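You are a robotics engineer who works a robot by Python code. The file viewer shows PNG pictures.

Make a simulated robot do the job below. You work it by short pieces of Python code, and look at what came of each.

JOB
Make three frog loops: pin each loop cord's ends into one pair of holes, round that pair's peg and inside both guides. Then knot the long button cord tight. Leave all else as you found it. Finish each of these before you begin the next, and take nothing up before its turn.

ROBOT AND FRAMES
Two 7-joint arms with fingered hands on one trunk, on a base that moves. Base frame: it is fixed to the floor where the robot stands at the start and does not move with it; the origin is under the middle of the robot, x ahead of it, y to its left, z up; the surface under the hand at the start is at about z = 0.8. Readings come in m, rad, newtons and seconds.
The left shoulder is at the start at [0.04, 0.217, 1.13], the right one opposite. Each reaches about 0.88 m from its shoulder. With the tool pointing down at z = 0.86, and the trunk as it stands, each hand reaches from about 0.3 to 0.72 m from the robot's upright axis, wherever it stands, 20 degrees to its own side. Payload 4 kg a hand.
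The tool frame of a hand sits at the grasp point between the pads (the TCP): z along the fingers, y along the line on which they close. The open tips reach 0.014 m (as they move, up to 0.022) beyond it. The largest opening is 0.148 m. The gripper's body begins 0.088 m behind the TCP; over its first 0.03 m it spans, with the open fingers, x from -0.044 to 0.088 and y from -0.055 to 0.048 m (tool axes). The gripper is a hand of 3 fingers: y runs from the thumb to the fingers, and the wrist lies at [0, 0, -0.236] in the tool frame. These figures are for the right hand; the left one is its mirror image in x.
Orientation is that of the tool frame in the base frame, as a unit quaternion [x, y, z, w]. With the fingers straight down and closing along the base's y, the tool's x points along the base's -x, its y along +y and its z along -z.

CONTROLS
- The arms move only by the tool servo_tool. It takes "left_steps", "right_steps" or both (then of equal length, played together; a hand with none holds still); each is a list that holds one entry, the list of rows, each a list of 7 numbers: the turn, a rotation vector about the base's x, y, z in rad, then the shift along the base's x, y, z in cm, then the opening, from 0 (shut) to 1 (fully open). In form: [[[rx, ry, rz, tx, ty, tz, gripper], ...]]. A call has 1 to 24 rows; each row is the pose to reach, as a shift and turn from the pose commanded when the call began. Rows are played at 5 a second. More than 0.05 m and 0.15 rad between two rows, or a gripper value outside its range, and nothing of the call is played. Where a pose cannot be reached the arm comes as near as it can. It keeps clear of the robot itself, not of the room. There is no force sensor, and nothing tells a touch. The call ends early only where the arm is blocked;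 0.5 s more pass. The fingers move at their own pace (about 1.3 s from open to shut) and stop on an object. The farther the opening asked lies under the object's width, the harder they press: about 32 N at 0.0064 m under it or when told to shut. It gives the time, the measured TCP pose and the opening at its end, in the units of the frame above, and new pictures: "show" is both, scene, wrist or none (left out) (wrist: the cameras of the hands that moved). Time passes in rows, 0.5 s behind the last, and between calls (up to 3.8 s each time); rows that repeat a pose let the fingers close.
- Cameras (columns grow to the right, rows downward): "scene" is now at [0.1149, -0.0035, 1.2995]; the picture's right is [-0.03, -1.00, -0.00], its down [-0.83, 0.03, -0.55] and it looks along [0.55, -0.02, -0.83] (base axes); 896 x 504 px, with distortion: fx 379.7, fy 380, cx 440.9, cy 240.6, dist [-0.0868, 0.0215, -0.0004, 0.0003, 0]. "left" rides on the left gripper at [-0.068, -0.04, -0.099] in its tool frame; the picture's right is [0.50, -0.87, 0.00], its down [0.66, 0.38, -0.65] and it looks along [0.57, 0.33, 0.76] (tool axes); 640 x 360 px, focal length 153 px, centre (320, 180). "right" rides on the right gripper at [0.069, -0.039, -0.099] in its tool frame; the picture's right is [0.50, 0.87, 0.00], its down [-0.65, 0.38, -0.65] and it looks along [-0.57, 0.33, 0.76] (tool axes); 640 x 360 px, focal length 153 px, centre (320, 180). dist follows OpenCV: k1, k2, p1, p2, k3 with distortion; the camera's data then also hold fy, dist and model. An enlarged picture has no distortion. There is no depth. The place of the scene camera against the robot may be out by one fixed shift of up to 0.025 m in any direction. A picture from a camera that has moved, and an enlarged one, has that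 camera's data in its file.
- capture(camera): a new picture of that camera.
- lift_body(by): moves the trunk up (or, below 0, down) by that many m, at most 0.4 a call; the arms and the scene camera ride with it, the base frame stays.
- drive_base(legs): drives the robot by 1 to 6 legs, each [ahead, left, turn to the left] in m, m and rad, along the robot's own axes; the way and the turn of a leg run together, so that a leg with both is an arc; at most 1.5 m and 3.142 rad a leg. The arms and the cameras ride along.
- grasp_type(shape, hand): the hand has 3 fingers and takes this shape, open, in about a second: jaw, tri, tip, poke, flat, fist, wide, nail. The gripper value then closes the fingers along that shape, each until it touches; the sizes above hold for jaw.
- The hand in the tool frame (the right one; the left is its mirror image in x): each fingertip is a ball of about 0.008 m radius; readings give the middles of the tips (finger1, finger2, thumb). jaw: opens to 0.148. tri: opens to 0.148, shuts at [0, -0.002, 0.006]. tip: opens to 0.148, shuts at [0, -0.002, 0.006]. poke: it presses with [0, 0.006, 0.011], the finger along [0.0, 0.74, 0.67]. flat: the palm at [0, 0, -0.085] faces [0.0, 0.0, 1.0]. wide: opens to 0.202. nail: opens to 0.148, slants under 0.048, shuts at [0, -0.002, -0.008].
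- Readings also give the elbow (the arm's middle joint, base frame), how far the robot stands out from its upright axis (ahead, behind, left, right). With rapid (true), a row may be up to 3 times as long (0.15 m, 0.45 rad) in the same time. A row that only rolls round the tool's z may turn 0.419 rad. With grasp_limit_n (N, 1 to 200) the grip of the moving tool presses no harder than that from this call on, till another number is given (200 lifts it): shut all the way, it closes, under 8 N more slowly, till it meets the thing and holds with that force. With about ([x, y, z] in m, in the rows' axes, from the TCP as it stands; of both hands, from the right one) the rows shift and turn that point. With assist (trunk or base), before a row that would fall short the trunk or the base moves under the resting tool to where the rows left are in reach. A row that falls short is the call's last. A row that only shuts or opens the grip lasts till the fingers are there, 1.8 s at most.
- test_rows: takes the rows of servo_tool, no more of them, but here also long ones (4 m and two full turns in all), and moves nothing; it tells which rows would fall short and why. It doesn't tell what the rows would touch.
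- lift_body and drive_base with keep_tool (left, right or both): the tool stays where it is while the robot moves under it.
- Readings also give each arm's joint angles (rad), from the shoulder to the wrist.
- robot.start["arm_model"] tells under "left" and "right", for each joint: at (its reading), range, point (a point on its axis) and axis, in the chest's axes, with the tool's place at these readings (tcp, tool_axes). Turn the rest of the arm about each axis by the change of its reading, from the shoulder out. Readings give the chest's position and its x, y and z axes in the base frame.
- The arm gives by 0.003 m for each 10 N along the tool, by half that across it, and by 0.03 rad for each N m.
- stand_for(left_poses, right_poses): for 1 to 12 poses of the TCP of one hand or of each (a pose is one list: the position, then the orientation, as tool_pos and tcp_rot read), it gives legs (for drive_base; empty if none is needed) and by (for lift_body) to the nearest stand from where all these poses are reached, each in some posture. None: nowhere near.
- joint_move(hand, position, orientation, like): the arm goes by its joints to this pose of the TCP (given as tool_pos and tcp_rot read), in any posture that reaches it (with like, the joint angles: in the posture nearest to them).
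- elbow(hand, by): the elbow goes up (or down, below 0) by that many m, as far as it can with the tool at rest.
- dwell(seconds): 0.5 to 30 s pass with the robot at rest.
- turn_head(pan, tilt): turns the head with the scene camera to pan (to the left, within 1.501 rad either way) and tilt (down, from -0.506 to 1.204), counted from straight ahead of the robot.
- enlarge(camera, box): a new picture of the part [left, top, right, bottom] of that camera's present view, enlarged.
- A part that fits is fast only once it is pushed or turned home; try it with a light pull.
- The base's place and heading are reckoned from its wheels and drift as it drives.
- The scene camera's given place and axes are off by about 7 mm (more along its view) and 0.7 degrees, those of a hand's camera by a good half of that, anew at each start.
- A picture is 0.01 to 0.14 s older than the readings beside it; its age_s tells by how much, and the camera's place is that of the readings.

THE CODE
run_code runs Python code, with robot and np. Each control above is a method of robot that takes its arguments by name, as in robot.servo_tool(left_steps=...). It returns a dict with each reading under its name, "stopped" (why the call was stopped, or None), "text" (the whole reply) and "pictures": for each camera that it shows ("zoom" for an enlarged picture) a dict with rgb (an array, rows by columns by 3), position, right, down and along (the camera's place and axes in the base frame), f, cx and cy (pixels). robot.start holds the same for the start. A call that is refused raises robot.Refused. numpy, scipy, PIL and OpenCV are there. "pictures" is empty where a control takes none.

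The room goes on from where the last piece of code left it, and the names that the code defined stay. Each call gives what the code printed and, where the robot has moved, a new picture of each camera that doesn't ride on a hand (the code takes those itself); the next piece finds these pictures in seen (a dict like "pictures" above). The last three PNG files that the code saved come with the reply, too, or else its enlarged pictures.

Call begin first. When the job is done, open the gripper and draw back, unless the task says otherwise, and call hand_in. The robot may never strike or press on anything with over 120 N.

Request:
begin()

```text
The code runs in /workdir/runs/start0.
time: 0.0
left_tool_pos: [0.4427, 0.0911, 0.9596]
left_tcp_rot: [0.0, 1.0, -0.001, -0.001]
left_grip_width: 0.1481
left_shape: jaw
left_fingertips: [[-0.0708, 0.0414, 0.006], [0.0708, 0.0406, 0.0066], [-0.0001, -0.0825, 0.0059]]
left_joint angles: [1.705, 0.494, -1.522, 1.927, -2.086, 2.002, -0.792]
left_elbow: [0.373, 0.3615, 1.1768]
right_tool_pos: [0.3981, -0.2151, 0.943]
right_tcp_rot: [0.001, 1.0, 0.001, -0.001]
right_grip_width: 0.1478
right_shape: jaw
right_fingertips: [[0.0708, 0.0403, 0.0059], [-0.0712, 0.0408, 0.0062], [0.0004, -0.0826, 0.0064]]
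right_joint angles: [1.504, 0.848, -1.295, 2.189, -2.271, 2.227, 2.121]
right_elbow: [0.3032, -0.4749, 1.1169]
trunk travel left (down, up): [-0.3, 0.206]
robot x, y, heading: [-0.0009, -0.0002, -0.0]
stands out: [0.538, 0.276, 0.423, 0.543]
chest position: [0.0039, -0.0002, 1.1294]
chest axes: [[1.0, 0.0, -0.0045], [0.0, 1.0, 0.0006], [0.0045, -0.0006, 1.0]]
head pan, tilt: [-0.03, 0.983]
at 0 s; pictures: scene
```

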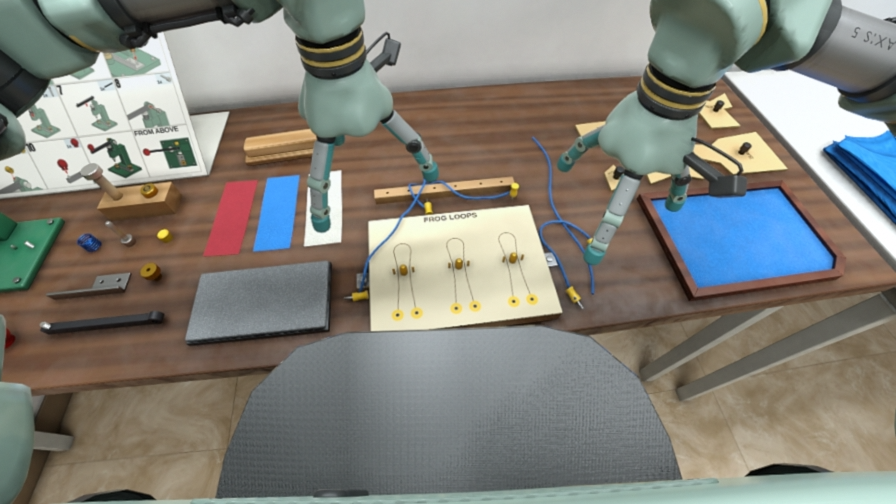

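```python
from PIL import Image
import json
print(robot.start.keys())
print(json.dumps({k:v for k,v in robot.start.items() if k not in ('pictures','text')},default=str)[:5000])
z=robot.enlarge(camera='scene',box=[330,120,630,340])
print(z['text'])
print({k:v for k,v in z['pictures']['zoom'].items() if k!='rgb'}, z['pictures']['zoom']['rgb'].shape)
```

```text
dict_keys(['stopped', 'text', 'time', 'left_tool_pos', 'left_tcp_rot', 'left_grip_width', 'left_shape', 'left_fingertips', 'left_joint angles', 'left_elbow', 'right_tool_pos', 'right_tcp_rot', 'right_grip_width', 'right_shape', 'right_fingertips', 'right_joint angles', 'right_elbow', 'trunk travel left (down, up)', 'robot x, y, heading', 'stands out', 'chest position', 'chest axes', 'head pan, tilt', 'pictures', 'arm_model'])
{"stopped": null, "time": 0.0, "left_tool_pos": [0.4427, 0.0911, 0.9596], "left_tcp_rot": [0.0, 1.0, -0.001, -0.001], "left_grip_width": 0.1481, "left_shape": "jaw", "left_fingertips": [[-0.0708, 0.0414, 0.006], [0.0708, 0.0406, 0.0066], [-0.0001, -0.0825, 0.0059]], "left_joint angles": [1.705, 0.494, -1.522, 1.927, -2.086, 2.002, -0.792], "left_elbow": [0.373, 0.3615, 1.1768], "right_tool_pos": [0.3981, -0.2151, 0.943], "right_tcp_rot": [0.001, 1.0, 0.001, -0.001], "right_grip_width": 0.1478, "right_shape": "jaw", "right_fingertips": [[0.0708, 0.0403, 0.0059], [-0.0712, 0.0408, 0.0062], [0.0004, -0.0826, 0.0064]], "right_joint angles": [1.504, 0.848, -1.295, 2.189, -2.271, 2.227, 2.121], "right_elbow": [0.3032, -0.4749, 1.1169], "trunk travel left (down, up)": [-0.3, 0.206], "robot x, y, heading": [-0.0009, -0.0002, -0.0], "stands out": [0.538, 0.276, 0.423, 0.543], "chest position": [0.0039, -0.0002, 1.1294], "chest axes": [[1.0, 0.0, -0.0045], [0.0, 1.0, 0.0006], [0.0045, -0.0006, 1.0]], "head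 pan, tilt": [-0.03, 0.983], "arm_model": {"left": {"at": [1.70588, 0.49358, -1.52193, 1.92684, -2.08619, 2.00242, -0.7922], "range": [[-1.15192, 2.96706], [-0.40143, 2.56563], [-2.56563, 2.56563], [0.03491, 2.51327], [-2.86234, 2.86234], [-2.86234, 2.86234], [-3.00197, 3.00197]], "point": [[0.035, 0.1471, 0.0009], [0.035, 0.2173, 0.0008], [0.1305, 0.2692, 0.0142], [0.3673, 0.3639, 0.049], [0.4082, 0.2801, 0.0594], [0.4325, 0.0932, 0.0717], [0.433, 0.0931, 0.0167]], "axis": [[0.0, -1.0, 0.0006], [-0.1392, 0.0006, 0.9903], [-0.8721, -0.4739, -0.1223], [0.162, -0.0437, -0.9858], [-0.1289, 0.9895, -0.065], [0.6035, 0.6173, 0.5047], [-0.008, 0.0005, 1.0]], "slides": [false, false, false, false, false, false, false], "tcp": [0.4344, 0.0931, -0.164], "tool_axes": [[-1.0, -0.0009, -0.008], [-0.0009, 1.0, -0.0005], [0.008, -0.0005, -1.0]]}, "right": {"at": [1.50447, 0.8484, -1.29469, 2.18882, -2.27102, 2.22669, 2.12058], "range": [[-1.15192, 2.96706], [-0.40143, 2.56563], [-2.56563, 2.56563], [0.03491, 2.51327], [-2.86234, 2.86234], [-2.86234, 2.86234], [-3.00197, 3.00197]], "point": [[0.035, -0.1457, 0.0011], [0.035, -0.2159, 0.0011], [0.1073, -0.2981, -0.0033], [0.2981, -0.4707, -0.0068], [0.3466, -0.3933, 0.0147], [0.3879, -0.2132, 0.0541], [0.3883, -0.2133, -0.0009]], "axis": [[0.0, -1.0, 0.0006], [-0.0618, -0.0006, -0.9981], [0.6599, -0.7502, -0.0404], [-0.1447, -0.1797, 0.973], [0.2186, 0.9533, 0.2086], [-0.449, 0.7379, -0.5039], [0.0078, -0.0003, -1.0]], "slides": [false, false, false, false, false, false, false], "tcp": [0.3897, -0.2133, -0.1816], "tool_axes": [[-1.0, -0.0005, -0.0078], [-0.0005, 1.0, -0.0003], [0.0078, -0.0003, -1.0]]}}}
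2.24 times; it has an f, cx and cy of its own
{'position': array([ 0.1149, -0.0035,  1.2995]), 'right': array([-2.960e-02, -9.996e-01, -5.000e-04]), 'down': array([-0.8341,  0.025 , -0.551 ]), 'along': array([ 0.5508, -0.0159, -0.8345]), 'f': 849.4, 'cx': 356.3, 'cy': 277.2, 'age_s': 0.048} (506, 896, 3)
at 0 s; pictures: 002_zoom.png
```

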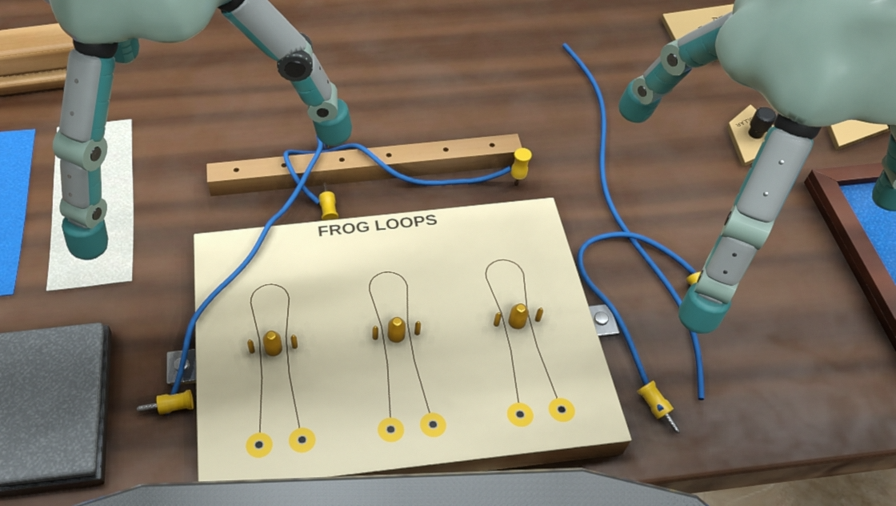

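```python
import os
def save(p,name,scale=1):
    im=Image.fromarray(p['rgb'])
    if scale!=1: im=im.resize((int(im.width*scale),int(im.height*scale)),Image.LANCZOS)
    im.save(name)
l=robot.capture(camera='left');r=robot.capture(camera='right')
print(l['text']); 
save(l['pictures']['left'],'l.png',1.5);save(r['pictures']['right'],'r.png',1.5)
print({k:v for k,v in l['pictures']['left'].items() if k!='rgb'})
z=robot.enlarge(camera='scene',box=[335,160,535,320])
save(z['pictures']['zoom'],'z.png')
```

```text
taken
{'position': array([0.5099, 0.0533, 1.0591]), 'right': array([-4.983e-01, -8.670e-01,  1.000e-04]), 'down': array([-0.6543,  0.3762,  0.656 ]), 'along': array([-0.5687,  0.3269, -0.7548]), 'f': 152.9, 'cx': 320.0, 'cy': 180.0, 'age_s': 0.032}
at 0 s; pictures: l.png, r.png, z.png
```

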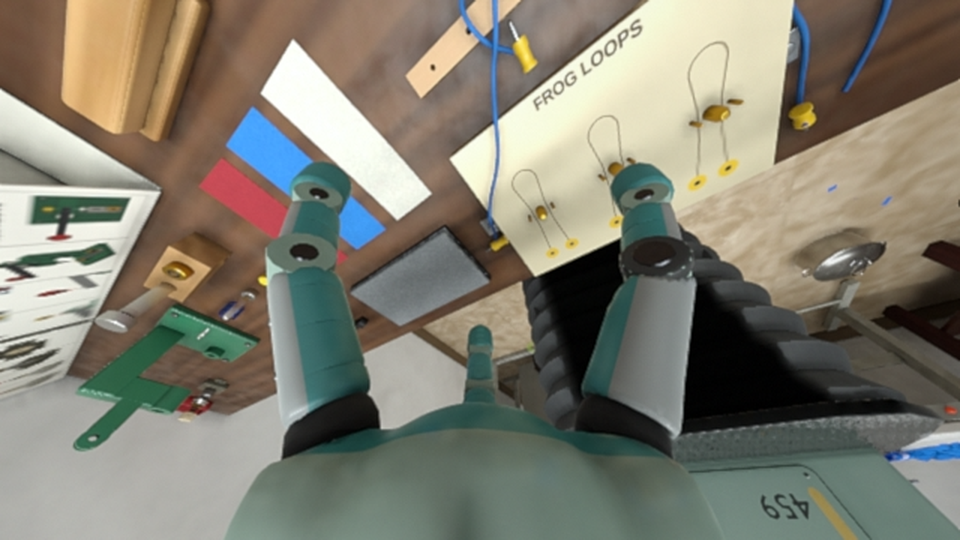

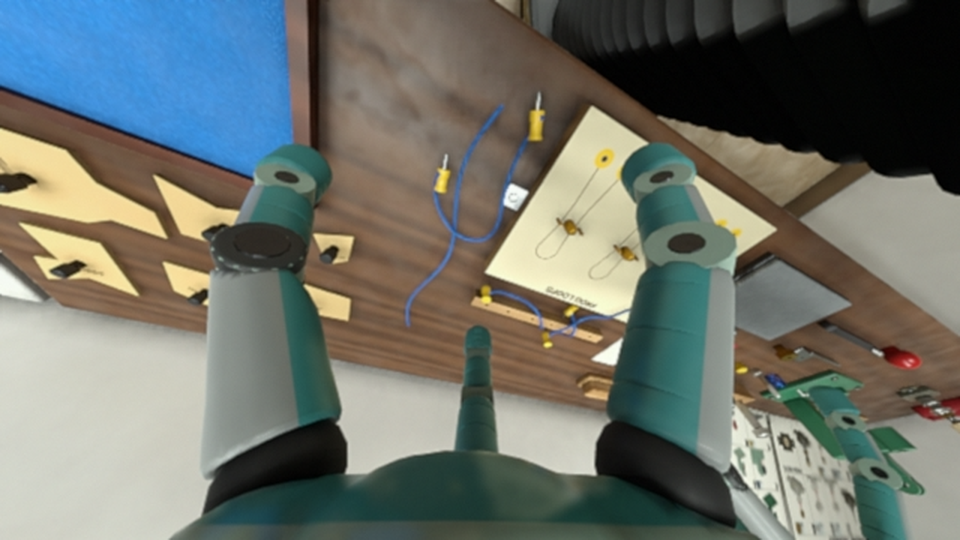

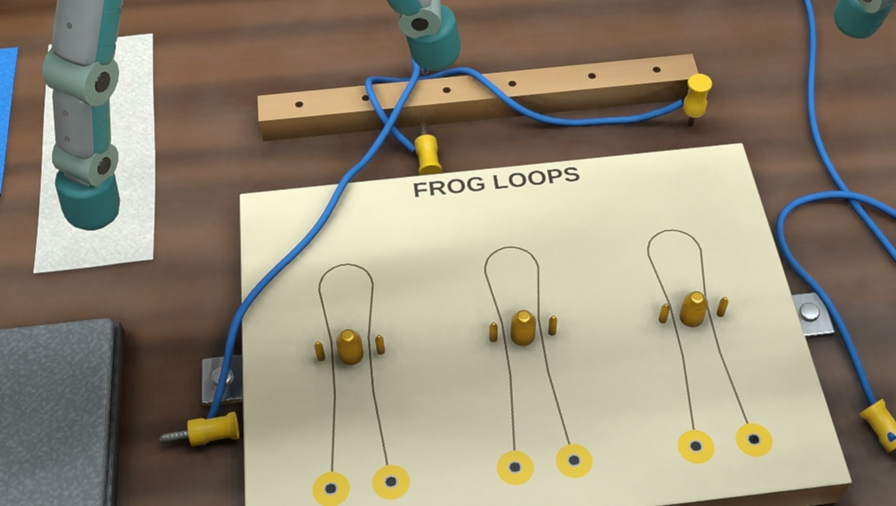

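```python
import cv2
from scipy.spatial.transform import Rotation as Rot, Slerp
from PIL import ImageDraw
np.set_printoptions(precision=4,suppress=True,linewidth=150)
S=dict(robot.start)
G={'left':1.0,'right':1.0}
def upd(r):
    for k,v in r.items():
        if k not in('pictures',): S[k]=v
    if r.get('stopped'): print('STOPPED:',r['stopped'])
    return r
def P(h): return np.array(S[h+'_tool_pos'],float)
def Q(h): return Rot.from_quat(S[h+'_tcp_rot'])
def rows_for(h,wps,step=0.03,astep=0.12,p0=None,q0=None):
    # wps: list of (pos,Rot,grip); returns rows relative to present pose
    p0=P(h) if p0 is None else p0; q0=Q(h) if q0 is None else q0
    rows=[];pc=p0;qc=q0;gc=G[h]
    for w in wps:
        p=pc if w[0] is None else np.array(w[0],float); q=qc if w[1] is None else w[1]; g=gc if w[2] is None else w[2]
        d=np.linalg.norm(p-pc); dr=(q*qc.inv()).as_rotvec()
        n=max(1,int(np.ceil(max(d/step,np.linalg.norm(dr)/astep)-1e-9)))
        if len(w)>3: n=max(n,w[3])
        for i in range(1,n+1):
            t=i/n
            qq=Rot.from_rotvec(dr*t)*qc
            rows.append((pc+(p-pc)*t,qq,gc+(g-gc)*t))
        pc,qc,gc=p,q,g
    return rows
def rel(rows,p0,q0):
    return [list(map(float,(q*q0.inv()).as_rotvec()))+list(map(float,(p-p0)*100))+[float(np.clip(g,0,1))] for p,q,g in rows]
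def play(d,**kw):
    # d: hand-> list of absolute rows
    n=max(len(v) for v in d.values())
    d={h:v+[v[-1]]*(n-len(v)) for h,v in d.items()}
    base={h:(P(h),Q(h)) for h in d}
    r=None
    for i in range(0,n,24):
        a={h+'_steps':[rel(v[i:i+24],*base[h])] for h,v in d.items()}
        r=upd(robot.servo_tool(**a,**kw))
        for h,v in d.items():
            e=v[min(i+23,n-1)]; base[h]=(e[0],e[1]); G[h]=e[2]
        if r.get('stopped'): break
    return r
def go(h,p=None,q=None,g=None,step=0.03,astep=0.12,**kw):
    return play({h:rows_for(h,[(p,q,g)],step,astep)},**kw)
def path(h,wps,step=0.03,astep=0.12,**kw):
    return play({h:rows_for(h,wps,step,astep)},**kw)
def st(h=None):
    for k in ([h] if h else ['left','right']):
        print(k,P(k),Q(k).as_quat(),'w',S[k+'_grip_width'],'j',S[k+'_joint angles'],'el',S[k+'_elbow'])
    print('t',S['time'])
DOWN=Rot.from_quat([0,1,0,0])
r=play({'left':rows_for('left',[([0.44,0.15,1.02],DOWN,1),([0.42,0.30,1.04],DOWN,1)]),
        'right':rows_for('right',[([0.40,-0.24,1.0],DOWN,1),([0.40,-0.36,1.04],DOWN,1)])})
print(r['text'])
z=robot.enlarge(camera='scene',box=[330,120,630,340])
save(z['pictures']['zoom'],'z.png')
```

```text
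time: 3.2
left_tool_pos: [0.4179, 0.3013, 1.0417]
left_tcp_rot: [0.001, 1.0, 0.0, -0.001]
left_grip_width: 0.1481
left_shape: jaw
left_fingertips: [[-0.0708, 0.0414, 0.006], [0.0708, 0.0406, 0.0066], [-0.0001, -0.0825, 0.0059]]
left_joint angles: [2.012, 1.014, -1.651, 1.969, -2.005, 2.18, -1.358]
left_elbow: [0.235, 0.5097, 1.2191]
right_tool_pos: [0.3974, -0.3577, 1.0438]
right_tcp_rot: [0.001, 1.0, 0.001, -0.001]
right_grip_width: 0.1478
right_shape: jaw
right_fingertips: [[0.0708, 0.0403, 0.0059], [-0.0712, 0.0408, 0.0062], [0.0004, -0.0826, 0.0064]]
right_joint angles: [1.869, 1.162, -1.433, 1.979, -2.22, 2.433, 1.51]
right_elbow: [0.2031, -0.5384, 1.1842]
left joints allow a turn about the tool's z of: [1.745, -4.712]
right joints allow a turn about the tool's z of: [1.745, -4.712]
trunk travel left (down, up): [-0.3, 0.206]
robot x, y, heading: [-0.0009, -0.0002, -0.0]
stands out: [0.513, 0.276, 0.579, 0.611]
chest position: [0.0037, 0.0008, 1.1278]
chest axes: [[1.0, 0.0, -0.0037], [0.0, 1.0, 0.0003], [0.0037, -0.0003, 1.0]]
head pan, tilt: [-0.03, 0.983]
at 3 s; pictures: scene, z.png
```

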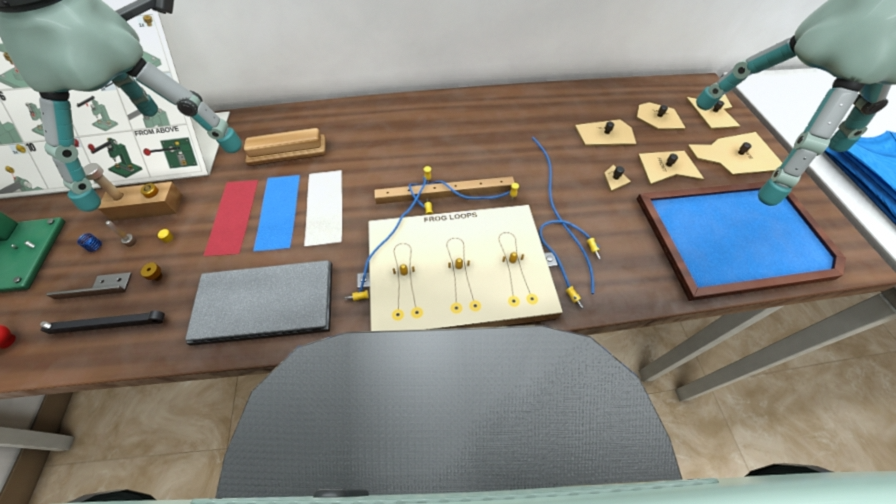

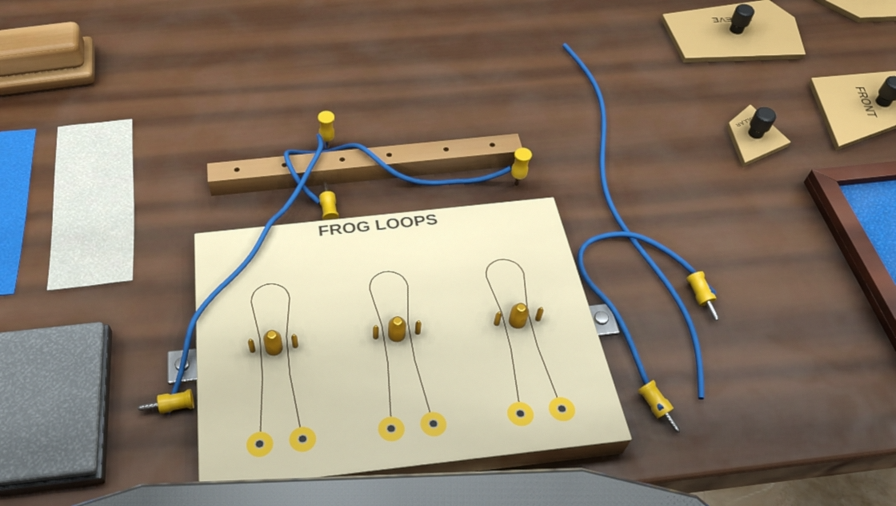

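```python
def zoom(box,name,cam='scene'):
    z=robot.enlarge(camera=cam,box=list(map(int,box)))['pictures']['zoom']
    save(z,name); return z
z1=zoom([385,150,535,235],'z1.png')
z2=zoom([500,200,650,320],'z2.png')
z3=zoom([335,235,485,330],'z3.png')
```

```text
at 3 s; pictures: z1.png, z2.png, z3.png
```

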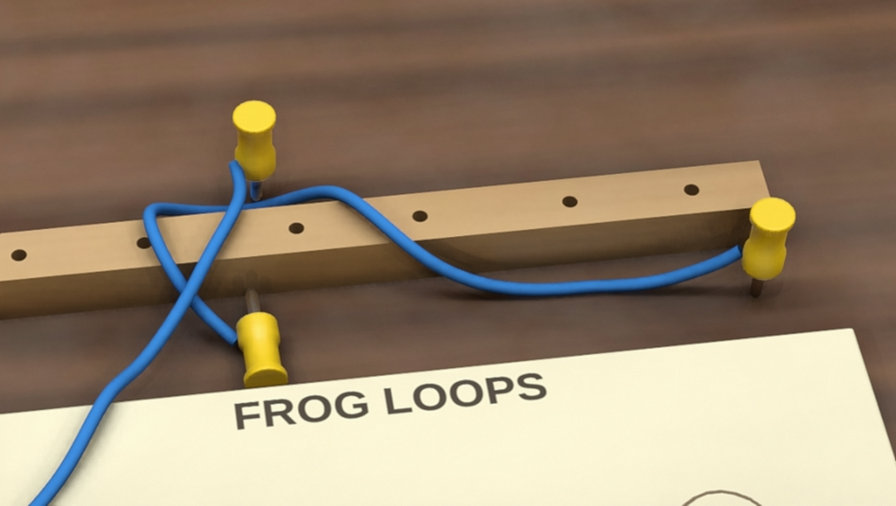

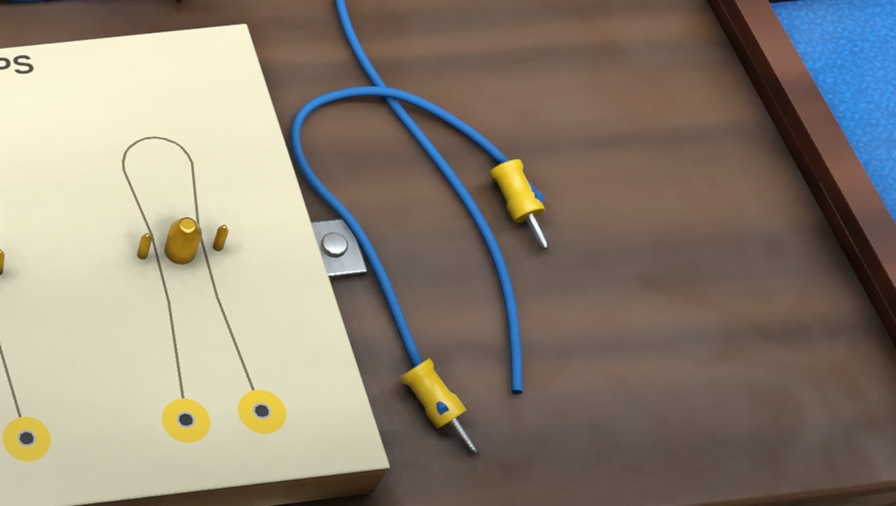

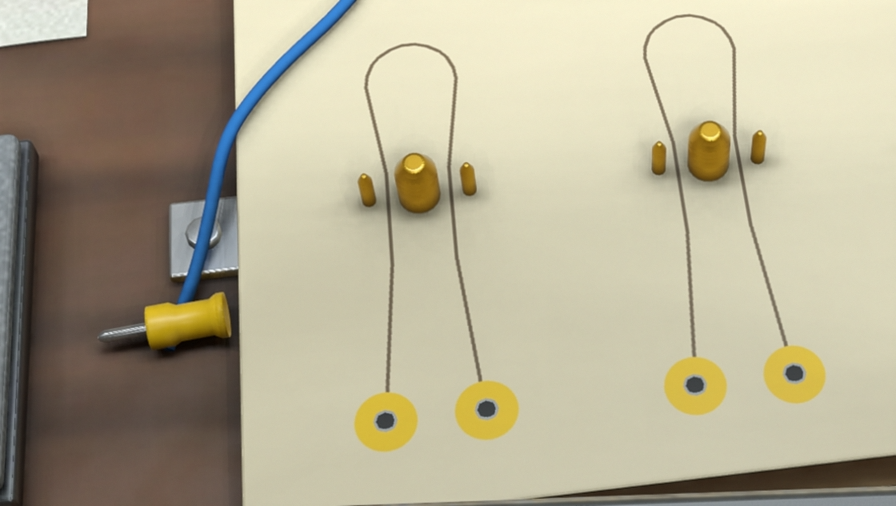

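```python
def ray(c,u,v):
    x=(u-c['cx'])/c['f']; y=(v-c['cy'])/c.get('fy',c['f'])
    if c.get('dist') is not None:
        K=np.array([[c['f'],0,c['cx']],[0,c.get('fy',c['f']),c['cy']],[0,0,1]])
        x,y=cv2.undistortPoints(np.array([[[u,v]]],float),K,np.array(c['dist']))[0,0]
    d=np.array(c['along'])+x*np.array(c['right'])+y*np.array(c['down'])
    return np.array(c['position']),d/np.linalg.norm(d)
def onz(c,u,v,z):
    o,d=ray(c,u,v); return o+d*(z-o[2])/d[2]
def proj(c,p):
    d=np.array(p)-c['position']; 
    x=d@c['right']/(d@c['along']); y=d@c['down']/(d@c['along'])
    if c.get('dist') is not None:
        k1,k2,p1,p2,k3=c['dist']; r2=x*x+y*y; k=1+k1*r2+k2*r2**2+k3*r2**3
        x,y=x*k+2*p1*x*y+p2*(r2+2*x*x), y*k+p1*(r2+2*y*y)+2*p2*x*y
    return np.array([c['cx']+c['f']*x,c['cy']+c.get('fy',c['f'])*y])
z0=z['pictures']['zoom']
for n,(u,v,h) in dict(h1=(259,444,.82),h2=(302,439,.82),h3=(391,428,.82),h4=(433,424,.82),h5=(520,414,.82),h6=(562,409,.82),c1=(195,234,.82),c2=(554,198,.82),c3=(631,440,.82),peg1=(273,347,.82),
   e1=(565,45,.8),e2=(701,398,.8),pa=(175,402,.805),pb=(326,118,.83),pc=(330,205,.805),pd=(522,153,.83),pe=(656,400,.805),pf=(702,288,.805)).items(): print(n,onz(z0,u,v,h))
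for shape in ['jaw','tri','tip','nail']:
    r=upd(robot.grasp_type(shape=shape,hand='right')); G['right']=1
    print(shape,S['right_grip_width'],S['right_fingertips'])
    for g in [0.5,0.25,0.15,0.08,0.0]:
        go('right',g=g); print('  ',g,S['right_grip_width'],S['right_fingertips'],S['time'])
    c=robot.capture(camera='right')['pictures']['right']
    if shape!='tri': save(c,shape+'.png',1.5)
```

```text
h1 [0.3129 0.0495 0.82  ]
h2 [0.3153 0.0238 0.82  ]
h3 [ 0.3208 -0.0301  0.82  ]
h4 [ 0.3227 -0.0557  0.82  ]
h5 [ 0.3277 -0.1095  0.82  ]
h6 [ 0.3302 -0.1357  0.82  ]
c1 [0.4706 0.0996 0.82  ]
c2 [ 0.4952 -0.1569  0.82  ]
c3 [ 0.3088 -0.1738  0.82  ]
peg1 [0.3788 0.0427 0.82  ]
e1 [ 0.6784 -0.1994  0.8   ]
e2 [ 0.3442 -0.232   0.8   ]
pa [0.3491 0.1055 0.805 ]
pb [0.5694 0.0065 0.83  ]
pc [0.5055 0.0049 0.805 ]
pd [ 0.53   -0.1369  0.83  ]
pe [ 0.3414 -0.2007  0.805 ]
pf [ 0.4248 -0.2516  0.805 ]
jaw 0.1478 [[0.0708, 0.0403, 0.0059], [-0.0712, 0.0408, 0.0062], [0.0004, -0.0826, 0.0064]]
   0.5 0.0727 [[0.0381, 0.0214, 0.006], [-0.0383, 0.0222, 0.0064], [0.0, -0.0446, 0.0055]] 6.1
   0.25 0.0359 [[0.0225, 0.0132, 0.0056], [-0.022, 0.0133, 0.006], [-0.0002, -0.0258, 0.0055]] 7.5
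   0.15 0.0213 [[0.0159, 0.0088, 0.0058], [-0.0157, 0.0106, 0.0058], [0.0002, -0.0193, 0.006]] 8.8
   0.08 0.0105 [[0.0103, 0.0075, 0.0062], [-0.0117, 0.0066, 0.0059], [-0.0003, -0.0141, 0.0067]] 10.1
   0.0 0.0002 [[0.0048, 0.0025, 0.0059], [-0.0044, 0.003, 0.006], [-0.0007, -0.0054, 0.0044]] 11.2
tri 0.1368 [[0.0636, 0.0374, 0.0091], [-0.0659, 0.0379, 0.0078], [0.0006, -0.0778, 0.0083]]
   0.5 0.0728 [[0.0386, 0.0222, 0.0056], [-0.0377, 0.0223, 0.0067], [0.0008, -0.0435, 0.0063]] 14.5
   0.25 0.0369 [[0.0216, 0.0131, 0.0064], [-0.0229, 0.0134, 0.0057], [-0.0006, -0.0269, 0.0063]] 16.1
   0.15 0.023 [[0.0158, 0.009, 0.0054], [-0.0156, 0.0099, 0.0064], [-0.0002, -0.0187, 0.0053]] 17.4
   0.08 0.012 [[0.0074, 0.0032, 0.0026], [-0.0078, 0.0036, 0.0038], [0.0003, -0.0113, 0.0042]] 18.7
   0.0 0.0 [[0.0048, 0.003, 0.0059], [-0.0053, 0.0028, 0.0053], [-0.0002, -0.0047, 0.0051]] 19.7
tip 0.1406 [[0.066, 0.0379, 0.008], [-0.063, 0.0371, 0.0096], [-0.0006, -0.0764, 0.008]]
   0.5 0.0727 [[0.0376, 0.0222, 0.0057], [-0.0375, 0.0215, 0.0059], [0.0001, -0.0445, 0.0058]] 23.0
   0.25 0.0369 [[0.0198, 0.0118, 0.0044], [-0.0201, 0.0125, 0.005], [0.0003, -0.0255, 0.0053]] 24.3
   0.15 0.0211 [[0.0144, 0.0081, 0.0048], [-0.0148, 0.0078, 0.0055], [-0.0003, -0.0184, 0.0058]] 25.5
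   0.08 0.0143 [[0.0064, 0.0022, 0.0017], [-0.0078, 0.0039, 0.0025], [0.0002, -0.0099, 0.0036]] 26.5
   0.0 0.0 [[0.0047, 0.0036, 0.0059], [-0.005, 0.0035, 0.0062], [-0.0001, -0.0055, 0.0058]] 27.7
nail 0.1409 [[0.0639, 0.0368, 0.0088], [-0.0643, 0.0374, 0.009], [-0.0001, -0.0751, 0.0088]]
   0.5 0.0711 [[0.0371, 0.0213, 0.006], [-0.0378, 0.0209, 0.0067], [-0.0006, -0.0439, 0.0058]] 30.8
   0.25 0.0375 [[0.0235, 0.0126, -0.0084], [-0.0232, 0.0138, -0.007], [-0.0003, -0.0265, -0.0079]] 32.1
   0.15 0.0207 [[0.0154, 0.0085, -0.0083], [-0.0153, 0.0085, -0.0074], [-0.0004, -0.0189, -0.0084]] 33.6
   0.08 0.0119 [[0.0113, 0.0066, -0.0097], [-0.0113, 0.0061, -0.0089], [0.0002, -0.0137, -0.0094]] 34.5
   0.0 0.0001 [[0.0044, 0.0046, -0.0092], [-0.0055, 0.0032, -0.0091], [-0.0004, -0.0051, -0.0094]] 35.8
at 36 s; pictures: scene, jaw.png, tip.png, nail.png
```

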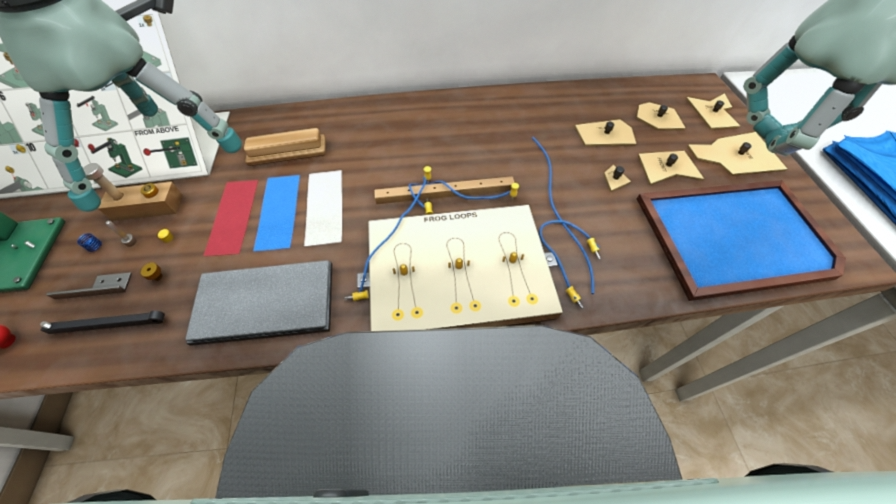

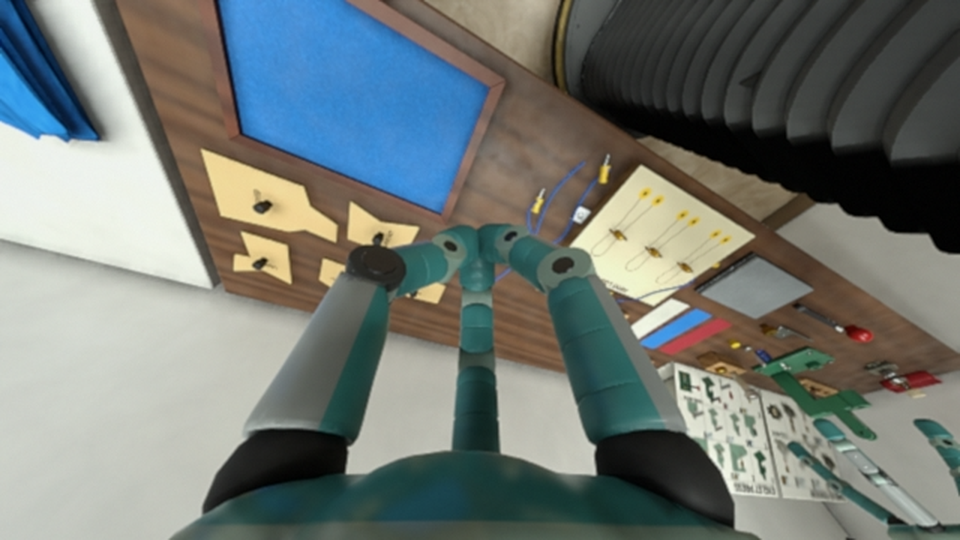

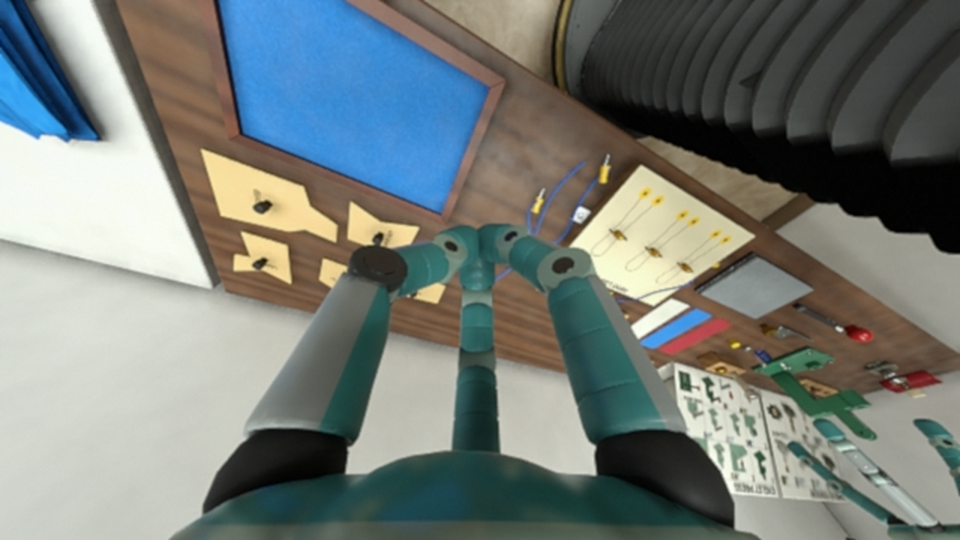

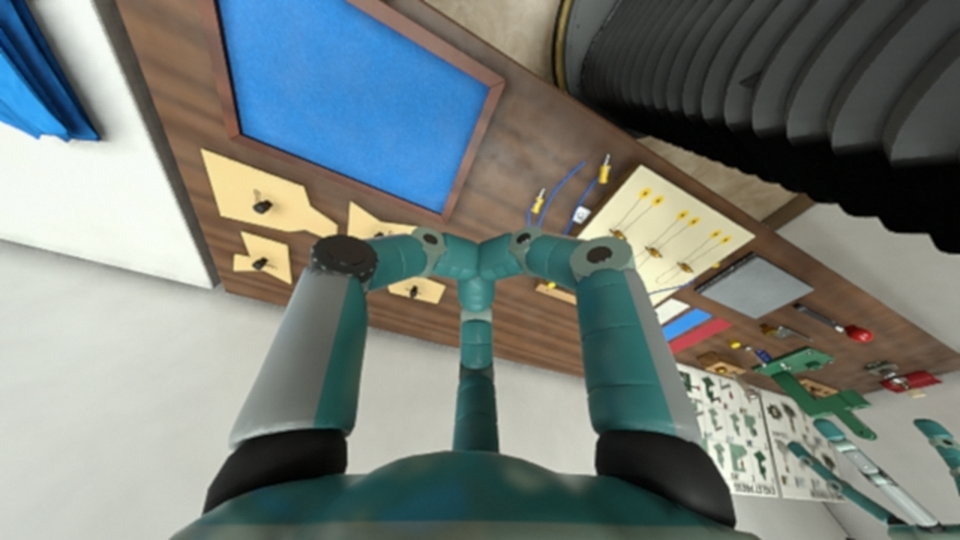

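```python
upd(robot.grasp_type(shape='jaw',hand='right')); G['right']=1
def RZ(a): return Rot.from_euler('z',a,degrees=True)
def cap(cam): return robot.capture(camera=cam)['pictures'][cam]
r=go('right',[0.36,-0.2,0.95],DOWN,1)
r=go('right',[0.33,-0.08,0.92],DOWN,1)
st('right')
c=cap('right'); save(c,'a.png',1.5)
z=zoom([160,0,480,180],'b.png','right')
print(z['rgb'].shape,{k:v for k,v in z.items() if k!='rgb'})
print({k:v for k,v in c.items() if k!='rgb'})
```

```text
right [ 0.332  -0.0803  0.9201] [-0.003  1.     0.    -0.002] w 0.148 j [1.424, 0.443, -1.29, 2.33, -2.354, 2.292, 2.604] el [0.3799, -0.3478, 1.0869]
t 41.0
(360, 640, 3) {'position': array([ 0.2627, -0.1192,  1.0179]), 'right': array([-0.5068,  0.8621,  0.001 ]), 'down': array([0.6536, 0.3835, 0.6526]), 'along': array([ 0.5621,  0.3313, -0.7578]), 'f': 305.8, 'cx': 320.0, 'cy': 360.0, 'age_s': 0.029}
{'position': array([ 0.2627, -0.1192,  1.0179]), 'right': array([-0.5068,  0.8621,  0.001 ]), 'down': array([0.6536, 0.3835, 0.6526]), 'along': array([ 0.5621,  0.3313, -0.7578]), 'f': 152.9, 'cx': 320.0, 'cy': 180.0, 'age_s': 0.029}
at 41 s; pictures: scene, a.png, b.png
```

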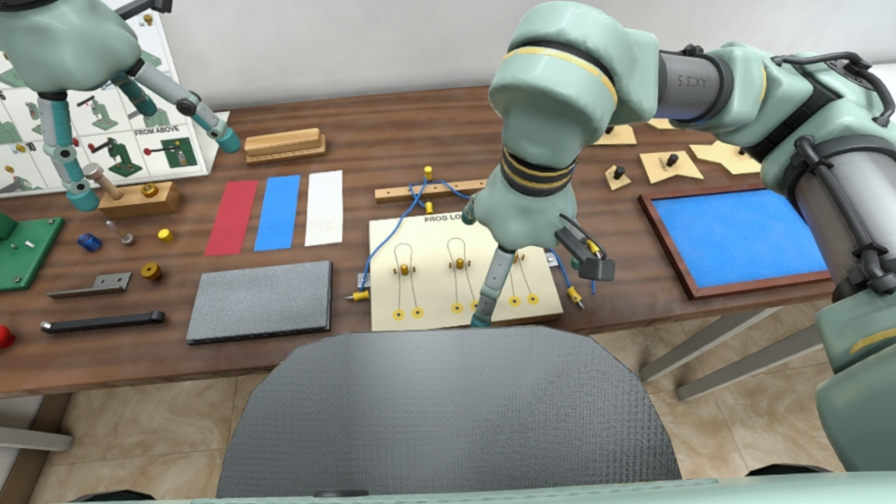

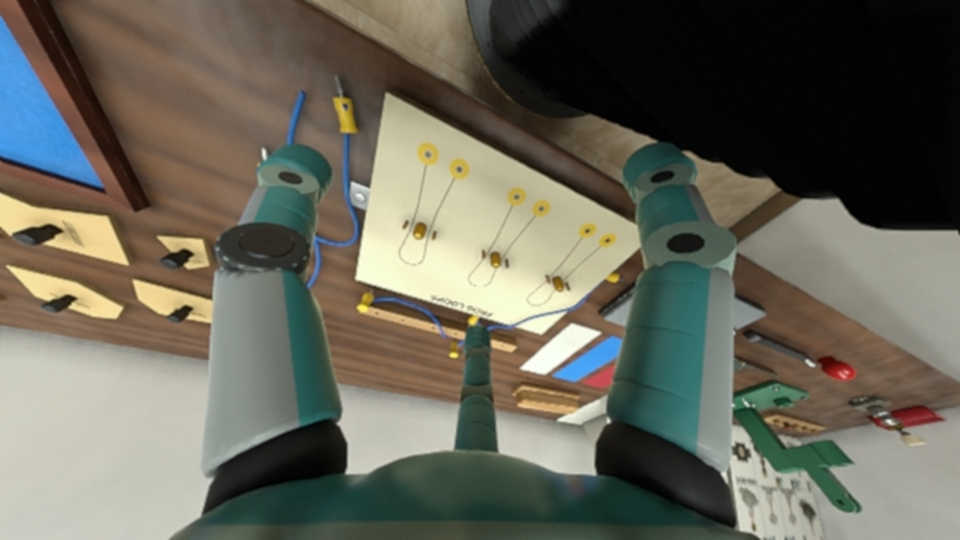

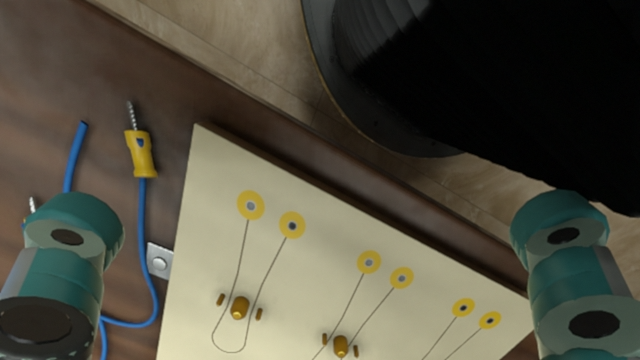

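```python
from scipy import ndimage as ndi
HOLES=np.array([[0.3129,0.0495,.82],[0.3153,0.0238,.82],[0.3208,-0.0301,.82],[0.3227,-0.0557,.82],[0.3277,-0.1095,.82],[0.3302,-0.1357,.82]])
def rings(rgb,minA=40):
    im=rgb.astype(float); R,Gc,B=im[...,0],im[...,1],im[...,2]
    s=(R-B)/(R+1)
    m=(s>0.42)&(R>110)&(Gc>0.7*R)
    lab,n=ndi.label(m); out=[]
    for i,sl in enumerate(ndi.find_objects(lab)):
        mm=lab[sl]==i+1
        if mm.sum()<minA: continue
        if sl[0].start==0 or sl[1].start==0 or sl[0].stop==m.shape[0] or sl[1].stop==m.shape[1]: continue
        f=ndi.binary_fill_holes(mm); hf=1-mm.sum()/f.sum()
        if not 0.04<hf<0.3: continue
        ys,xs=np.nonzero(f); C=np.cov(xs,ys); ae=4*np.pi*np.sqrt(np.linalg.det(C))
        if abs(f.sum()/ae-1)>0.02: continue
        yh,xh=np.nonzero(f&~mm)
        out.append((xs.mean()+sl[1].start,ys.mean()+sl[0].start,f.sum(),xh.mean()+sl[1].start,yh.mean()+sl[0].start))
    return out
def boxat(c,u,v,w):
    H,W=c['rgb'].shape[:2]; h=w*H/W
    l=np.clip(u-w/2,0,W-w); t=np.clip(v-h/2,0,H-h)
    return [int(l),int(t),int(l+w),int(t+h)]
def see_holes(cam,w=130):
    c=cap(cam); res=[]
    H,W=c['rgb'].shape[:2]
    for k in range(3):
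        m=HOLES[2*k:2*k+2].mean(0)
        if (m-c['position'])@c['along']<0.02: continue
        u,v=proj(c,m)
        if not(10<u<W-10 and 10<v<H-10): continue
        z=robot.enlarge(camera=cam,box=boxat(c,u,v,w))['pictures']['zoom']
        for rg in rings(z['rgb'],150):
            p=onz(z,rg[0],rg[1],HOLES[0,2])
            res.append(dict(cam=cam,x=(rg[0]+.5-z['cx'])/z['f'],y=(rg[1]+.5-z['cy'])/z['f'],pos=z['position'],R=np.array([z['right'],z['down'],z['along']]).T,p=p,A=rg[2],f=z['f'],k=k))
    return res
o=see_holes('right')
for e in o: print(e['k'],e['p'],e['A'])
o=see_holes('scene',160)
for e in o: print(e['k'],e['p'],e['A'])
```

```text
0 [ 0.3183 -0.0484  0.82  ] 2779
0 [ 0.3159 -0.0221  0.82  ] 2534
0 [0.311 0.033 0.82 ] 2081
0 [0.3086 0.0593 0.82  ] 1875
1 [ 0.3232 -0.1034  0.82  ] 3527
1 [ 0.3183 -0.0484  0.82  ] 2788
1 [ 0.3159 -0.0221  0.82  ] 2521
1 [0.311 0.033 0.82 ] 2090
1 [0.3086 0.0594 0.82  ] 1881
2 [ 0.3256 -0.1299  0.82  ] 3998
2 [ 0.3232 -0.1034  0.82  ] 3526
2 [ 0.3183 -0.0484  0.82  ] 2780
0 [ 0.3205 -0.0302  0.82  ] 3096
0 [0.3155 0.0234 0.82  ] 3208
0 [0.313  0.0491 0.82  ] 3206
1 [ 0.3305 -0.1356  0.82  ] 3042
1 [ 0.328  -0.1097  0.82  ] 3075
1 [ 0.3205 -0.0302  0.82  ] 3113
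1 [0.3154 0.0235 0.82  ] 3223
1 [0.313  0.0491 0.82  ] 3230
2 [ 0.3305 -0.1356  0.82  ] 2991
2 [ 0.328  -0.1097  0.82  ] 3019
2 [ 0.3205 -0.0302  0.82  ] 3053
at 41 s; pictures: 052_zoom.png, 053_zoom.png, 054_zoom.png
```

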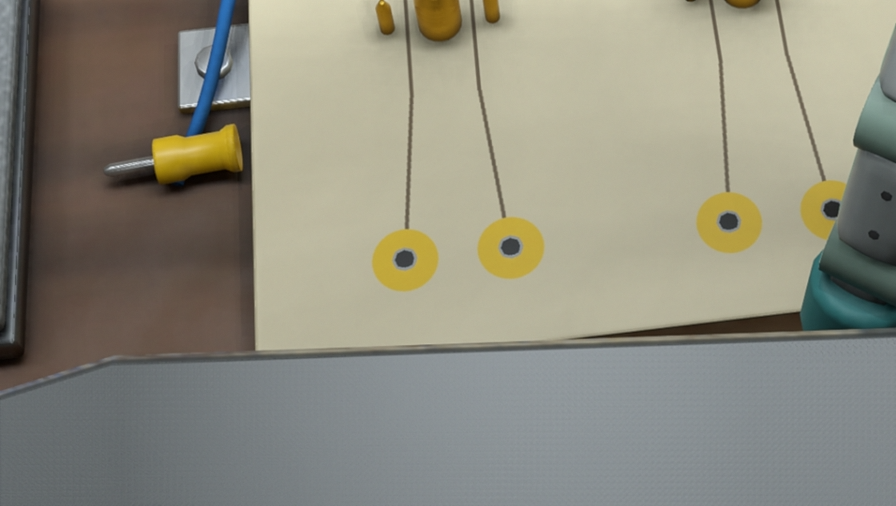

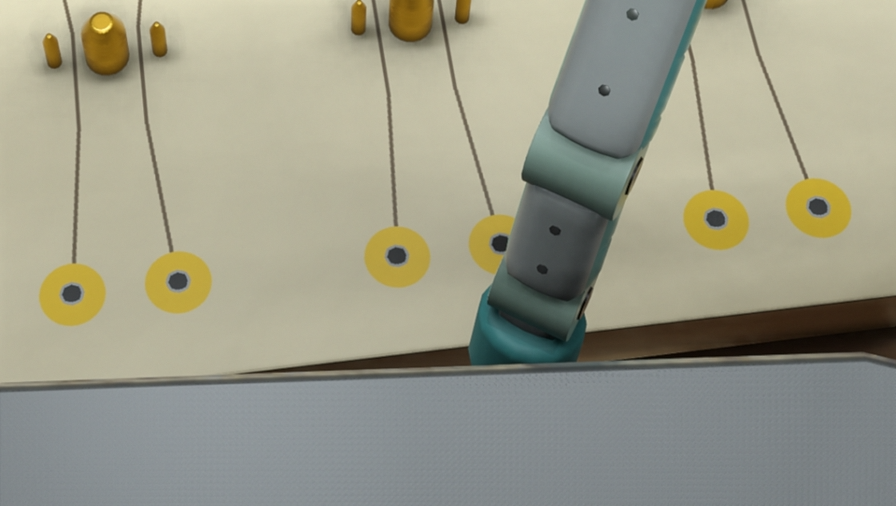

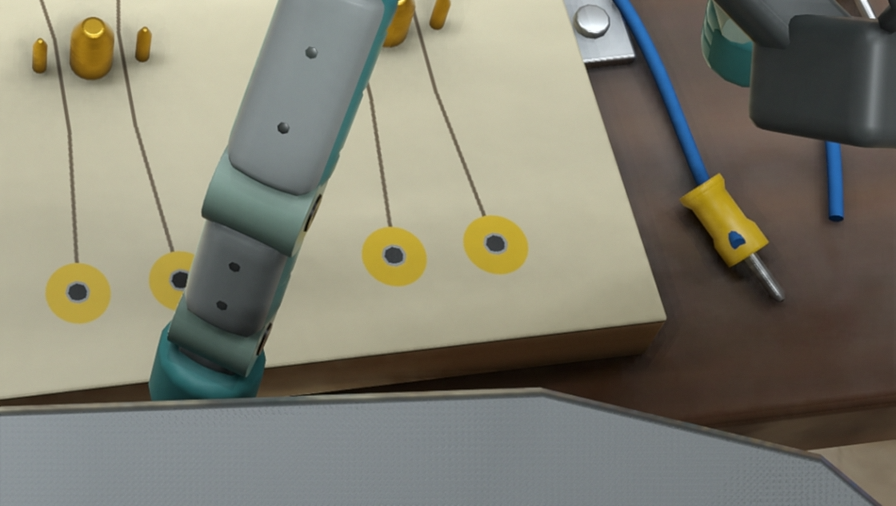

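```python
HOLES=np.array([[0.3086,0.0593,.82],[0.311,0.033,.82],[0.3159,-0.0221,.82],[0.3183,-0.0484,.82],[0.3232,-0.1034,.82],[0.3256,-0.1299,.82]])
OBS=[]; VID=[0]
def collect(cam,w=130):
    o=see_holes(cam,w); VID[0]+=1; best={}
    for e in o:
        d=np.linalg.norm(HOLES-e['p'],axis=1); i=int(d.argmin())
        if d[i]<0.0125 or cam=='scene': e['i']=i; e['v']=VID[0]; best[i]=e
    OBS.extend(best.values())
    print(cam,{i:np.round((e['p']-HOLES[i])[:2]*1000,1).tolist() for i,e in sorted(best.items())})
def RX(a): return Rot.from_euler('x',a,degrees=True)
def RY(a): return Rot.from_euler('y',a,degrees=True)
collect('right')
for p,q in [([0.35,-0.03,0.885],DOWN),([0.35,-0.10,0.885],RZ(30)*DOWN),([0.36,-0.06,0.89],RZ(70)*DOWN),([0.37,-0.06,0.90],RZ(110)*DOWN),([0.38,-0.04,0.89],RZ(150)*DOWN),([0.38,-0.06,0.96],RZ(100)*DOWN),([0.36,-0.08,0.92],RX(25)*RZ(40)*DOWN),([0.36,-0.08,0.97],RZ(10)*DOWN)]:
    r=go('right',p,q); print(P('right'),np.degrees((Q('right')*q.inv()).magnitude()).round(1),S['right_joint angles'],S['chest position'])
    collect('right')
go('right',[0.40,-0.33,1.02],DOWN)
collect('scene',160)
save(cap('right'),'a.png')
```

```text
right {0: [0.0, 0.0], 1: [-0.0, -0.0], 2: [0.0, 0.0], 3: [-0.0, -0.0], 4: [0.0, -0.1], 5: [-0.0, -0.0]}
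[ 0.3473 -0.0278  0.8839] 0.3 [1.375, 0.304, -1.382, 2.194, -2.454, 2.241, 2.634] [0.005, 0.0017, 1.129]
right {0: [0.5, 0.6], 1: [0.5, 0.2], 2: [0.5, -0.3], 3: [0.4, -0.7], 4: [0.4, -1.3], 5: [0.3, -1.5]}
[ 0.349  -0.1011  0.8858] 0.3 [1.442, 0.541, -1.44, 2.306, -2.32, 2.086, 2.094] [0.0041, 0.0006, 1.1292]
right {0: [2.5, 2.2], 1: [2.5, 1.8], 2: [2.6, 1.3], 3: [2.6, 0.9], 4: [2.7, 0.2], 5: [2.7, -0.0]}
[ 0.3596 -0.0604  0.8892] 0.1 [1.543, 0.421, -1.548, 2.21, -2.225, 1.95, 1.501] [0.0042, 0.0008, 1.1292]
right {0: [5.3, 0.2], 1: [5.2, -0.1], 2: [5.2, -0.6], 3: [5.2, -1.0], 4: [5.2, -1.8], 5: [5.2, -2.1]}
[ 0.3718 -0.0607  0.9014] 0.4 [1.646, 0.426, -1.628, 2.164, -2.1, 1.822, 0.813] [0.0042, 0.001, 1.1292]
right {0: [6.3, 2.3], 1: [6.3, 2.1], 2: [6.3, 1.8], 3: [6.2, 1.5], 4: [6.2, 1.0], 5: [6.2, 0.8]}
[ 0.3787 -0.0368  0.8888] 0.2 [1.695, 0.353, -1.728, 2.107, -2.051, 1.695, 0.183] [0.0043, 0.0011, 1.1292]
right {0: [4.9, 4.2], 1: [4.8, 4.0], 2: [4.8, 3.6], 3: [4.8, 3.3], 4: [4.7, 2.8], 5: [4.7, 2.6]}
[ 0.3812 -0.0613  0.9583] 0.4 [1.751, 0.431, -1.553, 2.119, -2.0, 1.902, 0.908] [0.0042, 0.0009, 1.1292]
right {0: [6.7, -0.3], 1: [6.7, -0.3], 2: [6.6, 0.0], 3: [6.5, 0.0], 4: [6.5, 0.0], 5: [6.5, 0.1]}
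[ 0.3602 -0.0822  0.9199] 0.1 [1.309, 0.763, -1.213, 2.335, -2.08, 1.665, 1.904] [0.0039, 0.0001, 1.1292]
right {0: [3.3, -5.2], 1: [3.3, -5.0], 2: [3.4, -4.2], 3: [3.3, -4.0], 4: [3.4, -3.5]}
[ 0.3597 -0.0774  0.9718] 0.5 [1.634, 0.457, -1.353, 2.206, -2.136, 2.162, 2.41] [0.0042, 0.0009, 1.1292]
right {0: [-0.3, 0.2], 1: [-0.3, 0.1], 2: [-0.2, 0.0], 3: [-0.2, -0.1], 4: [-0.2, -0.2], 5: [-0.2, -0.3]}
scene {0: [4.4, -10.1], 1: [4.5, -9.5], 2: [4.6, -8.0], 3: [4.7, -7.4], 4: [4.8, -6.3], 5: [4.9, -5.7]}
at 58 s; pictures: scene, a.png
```

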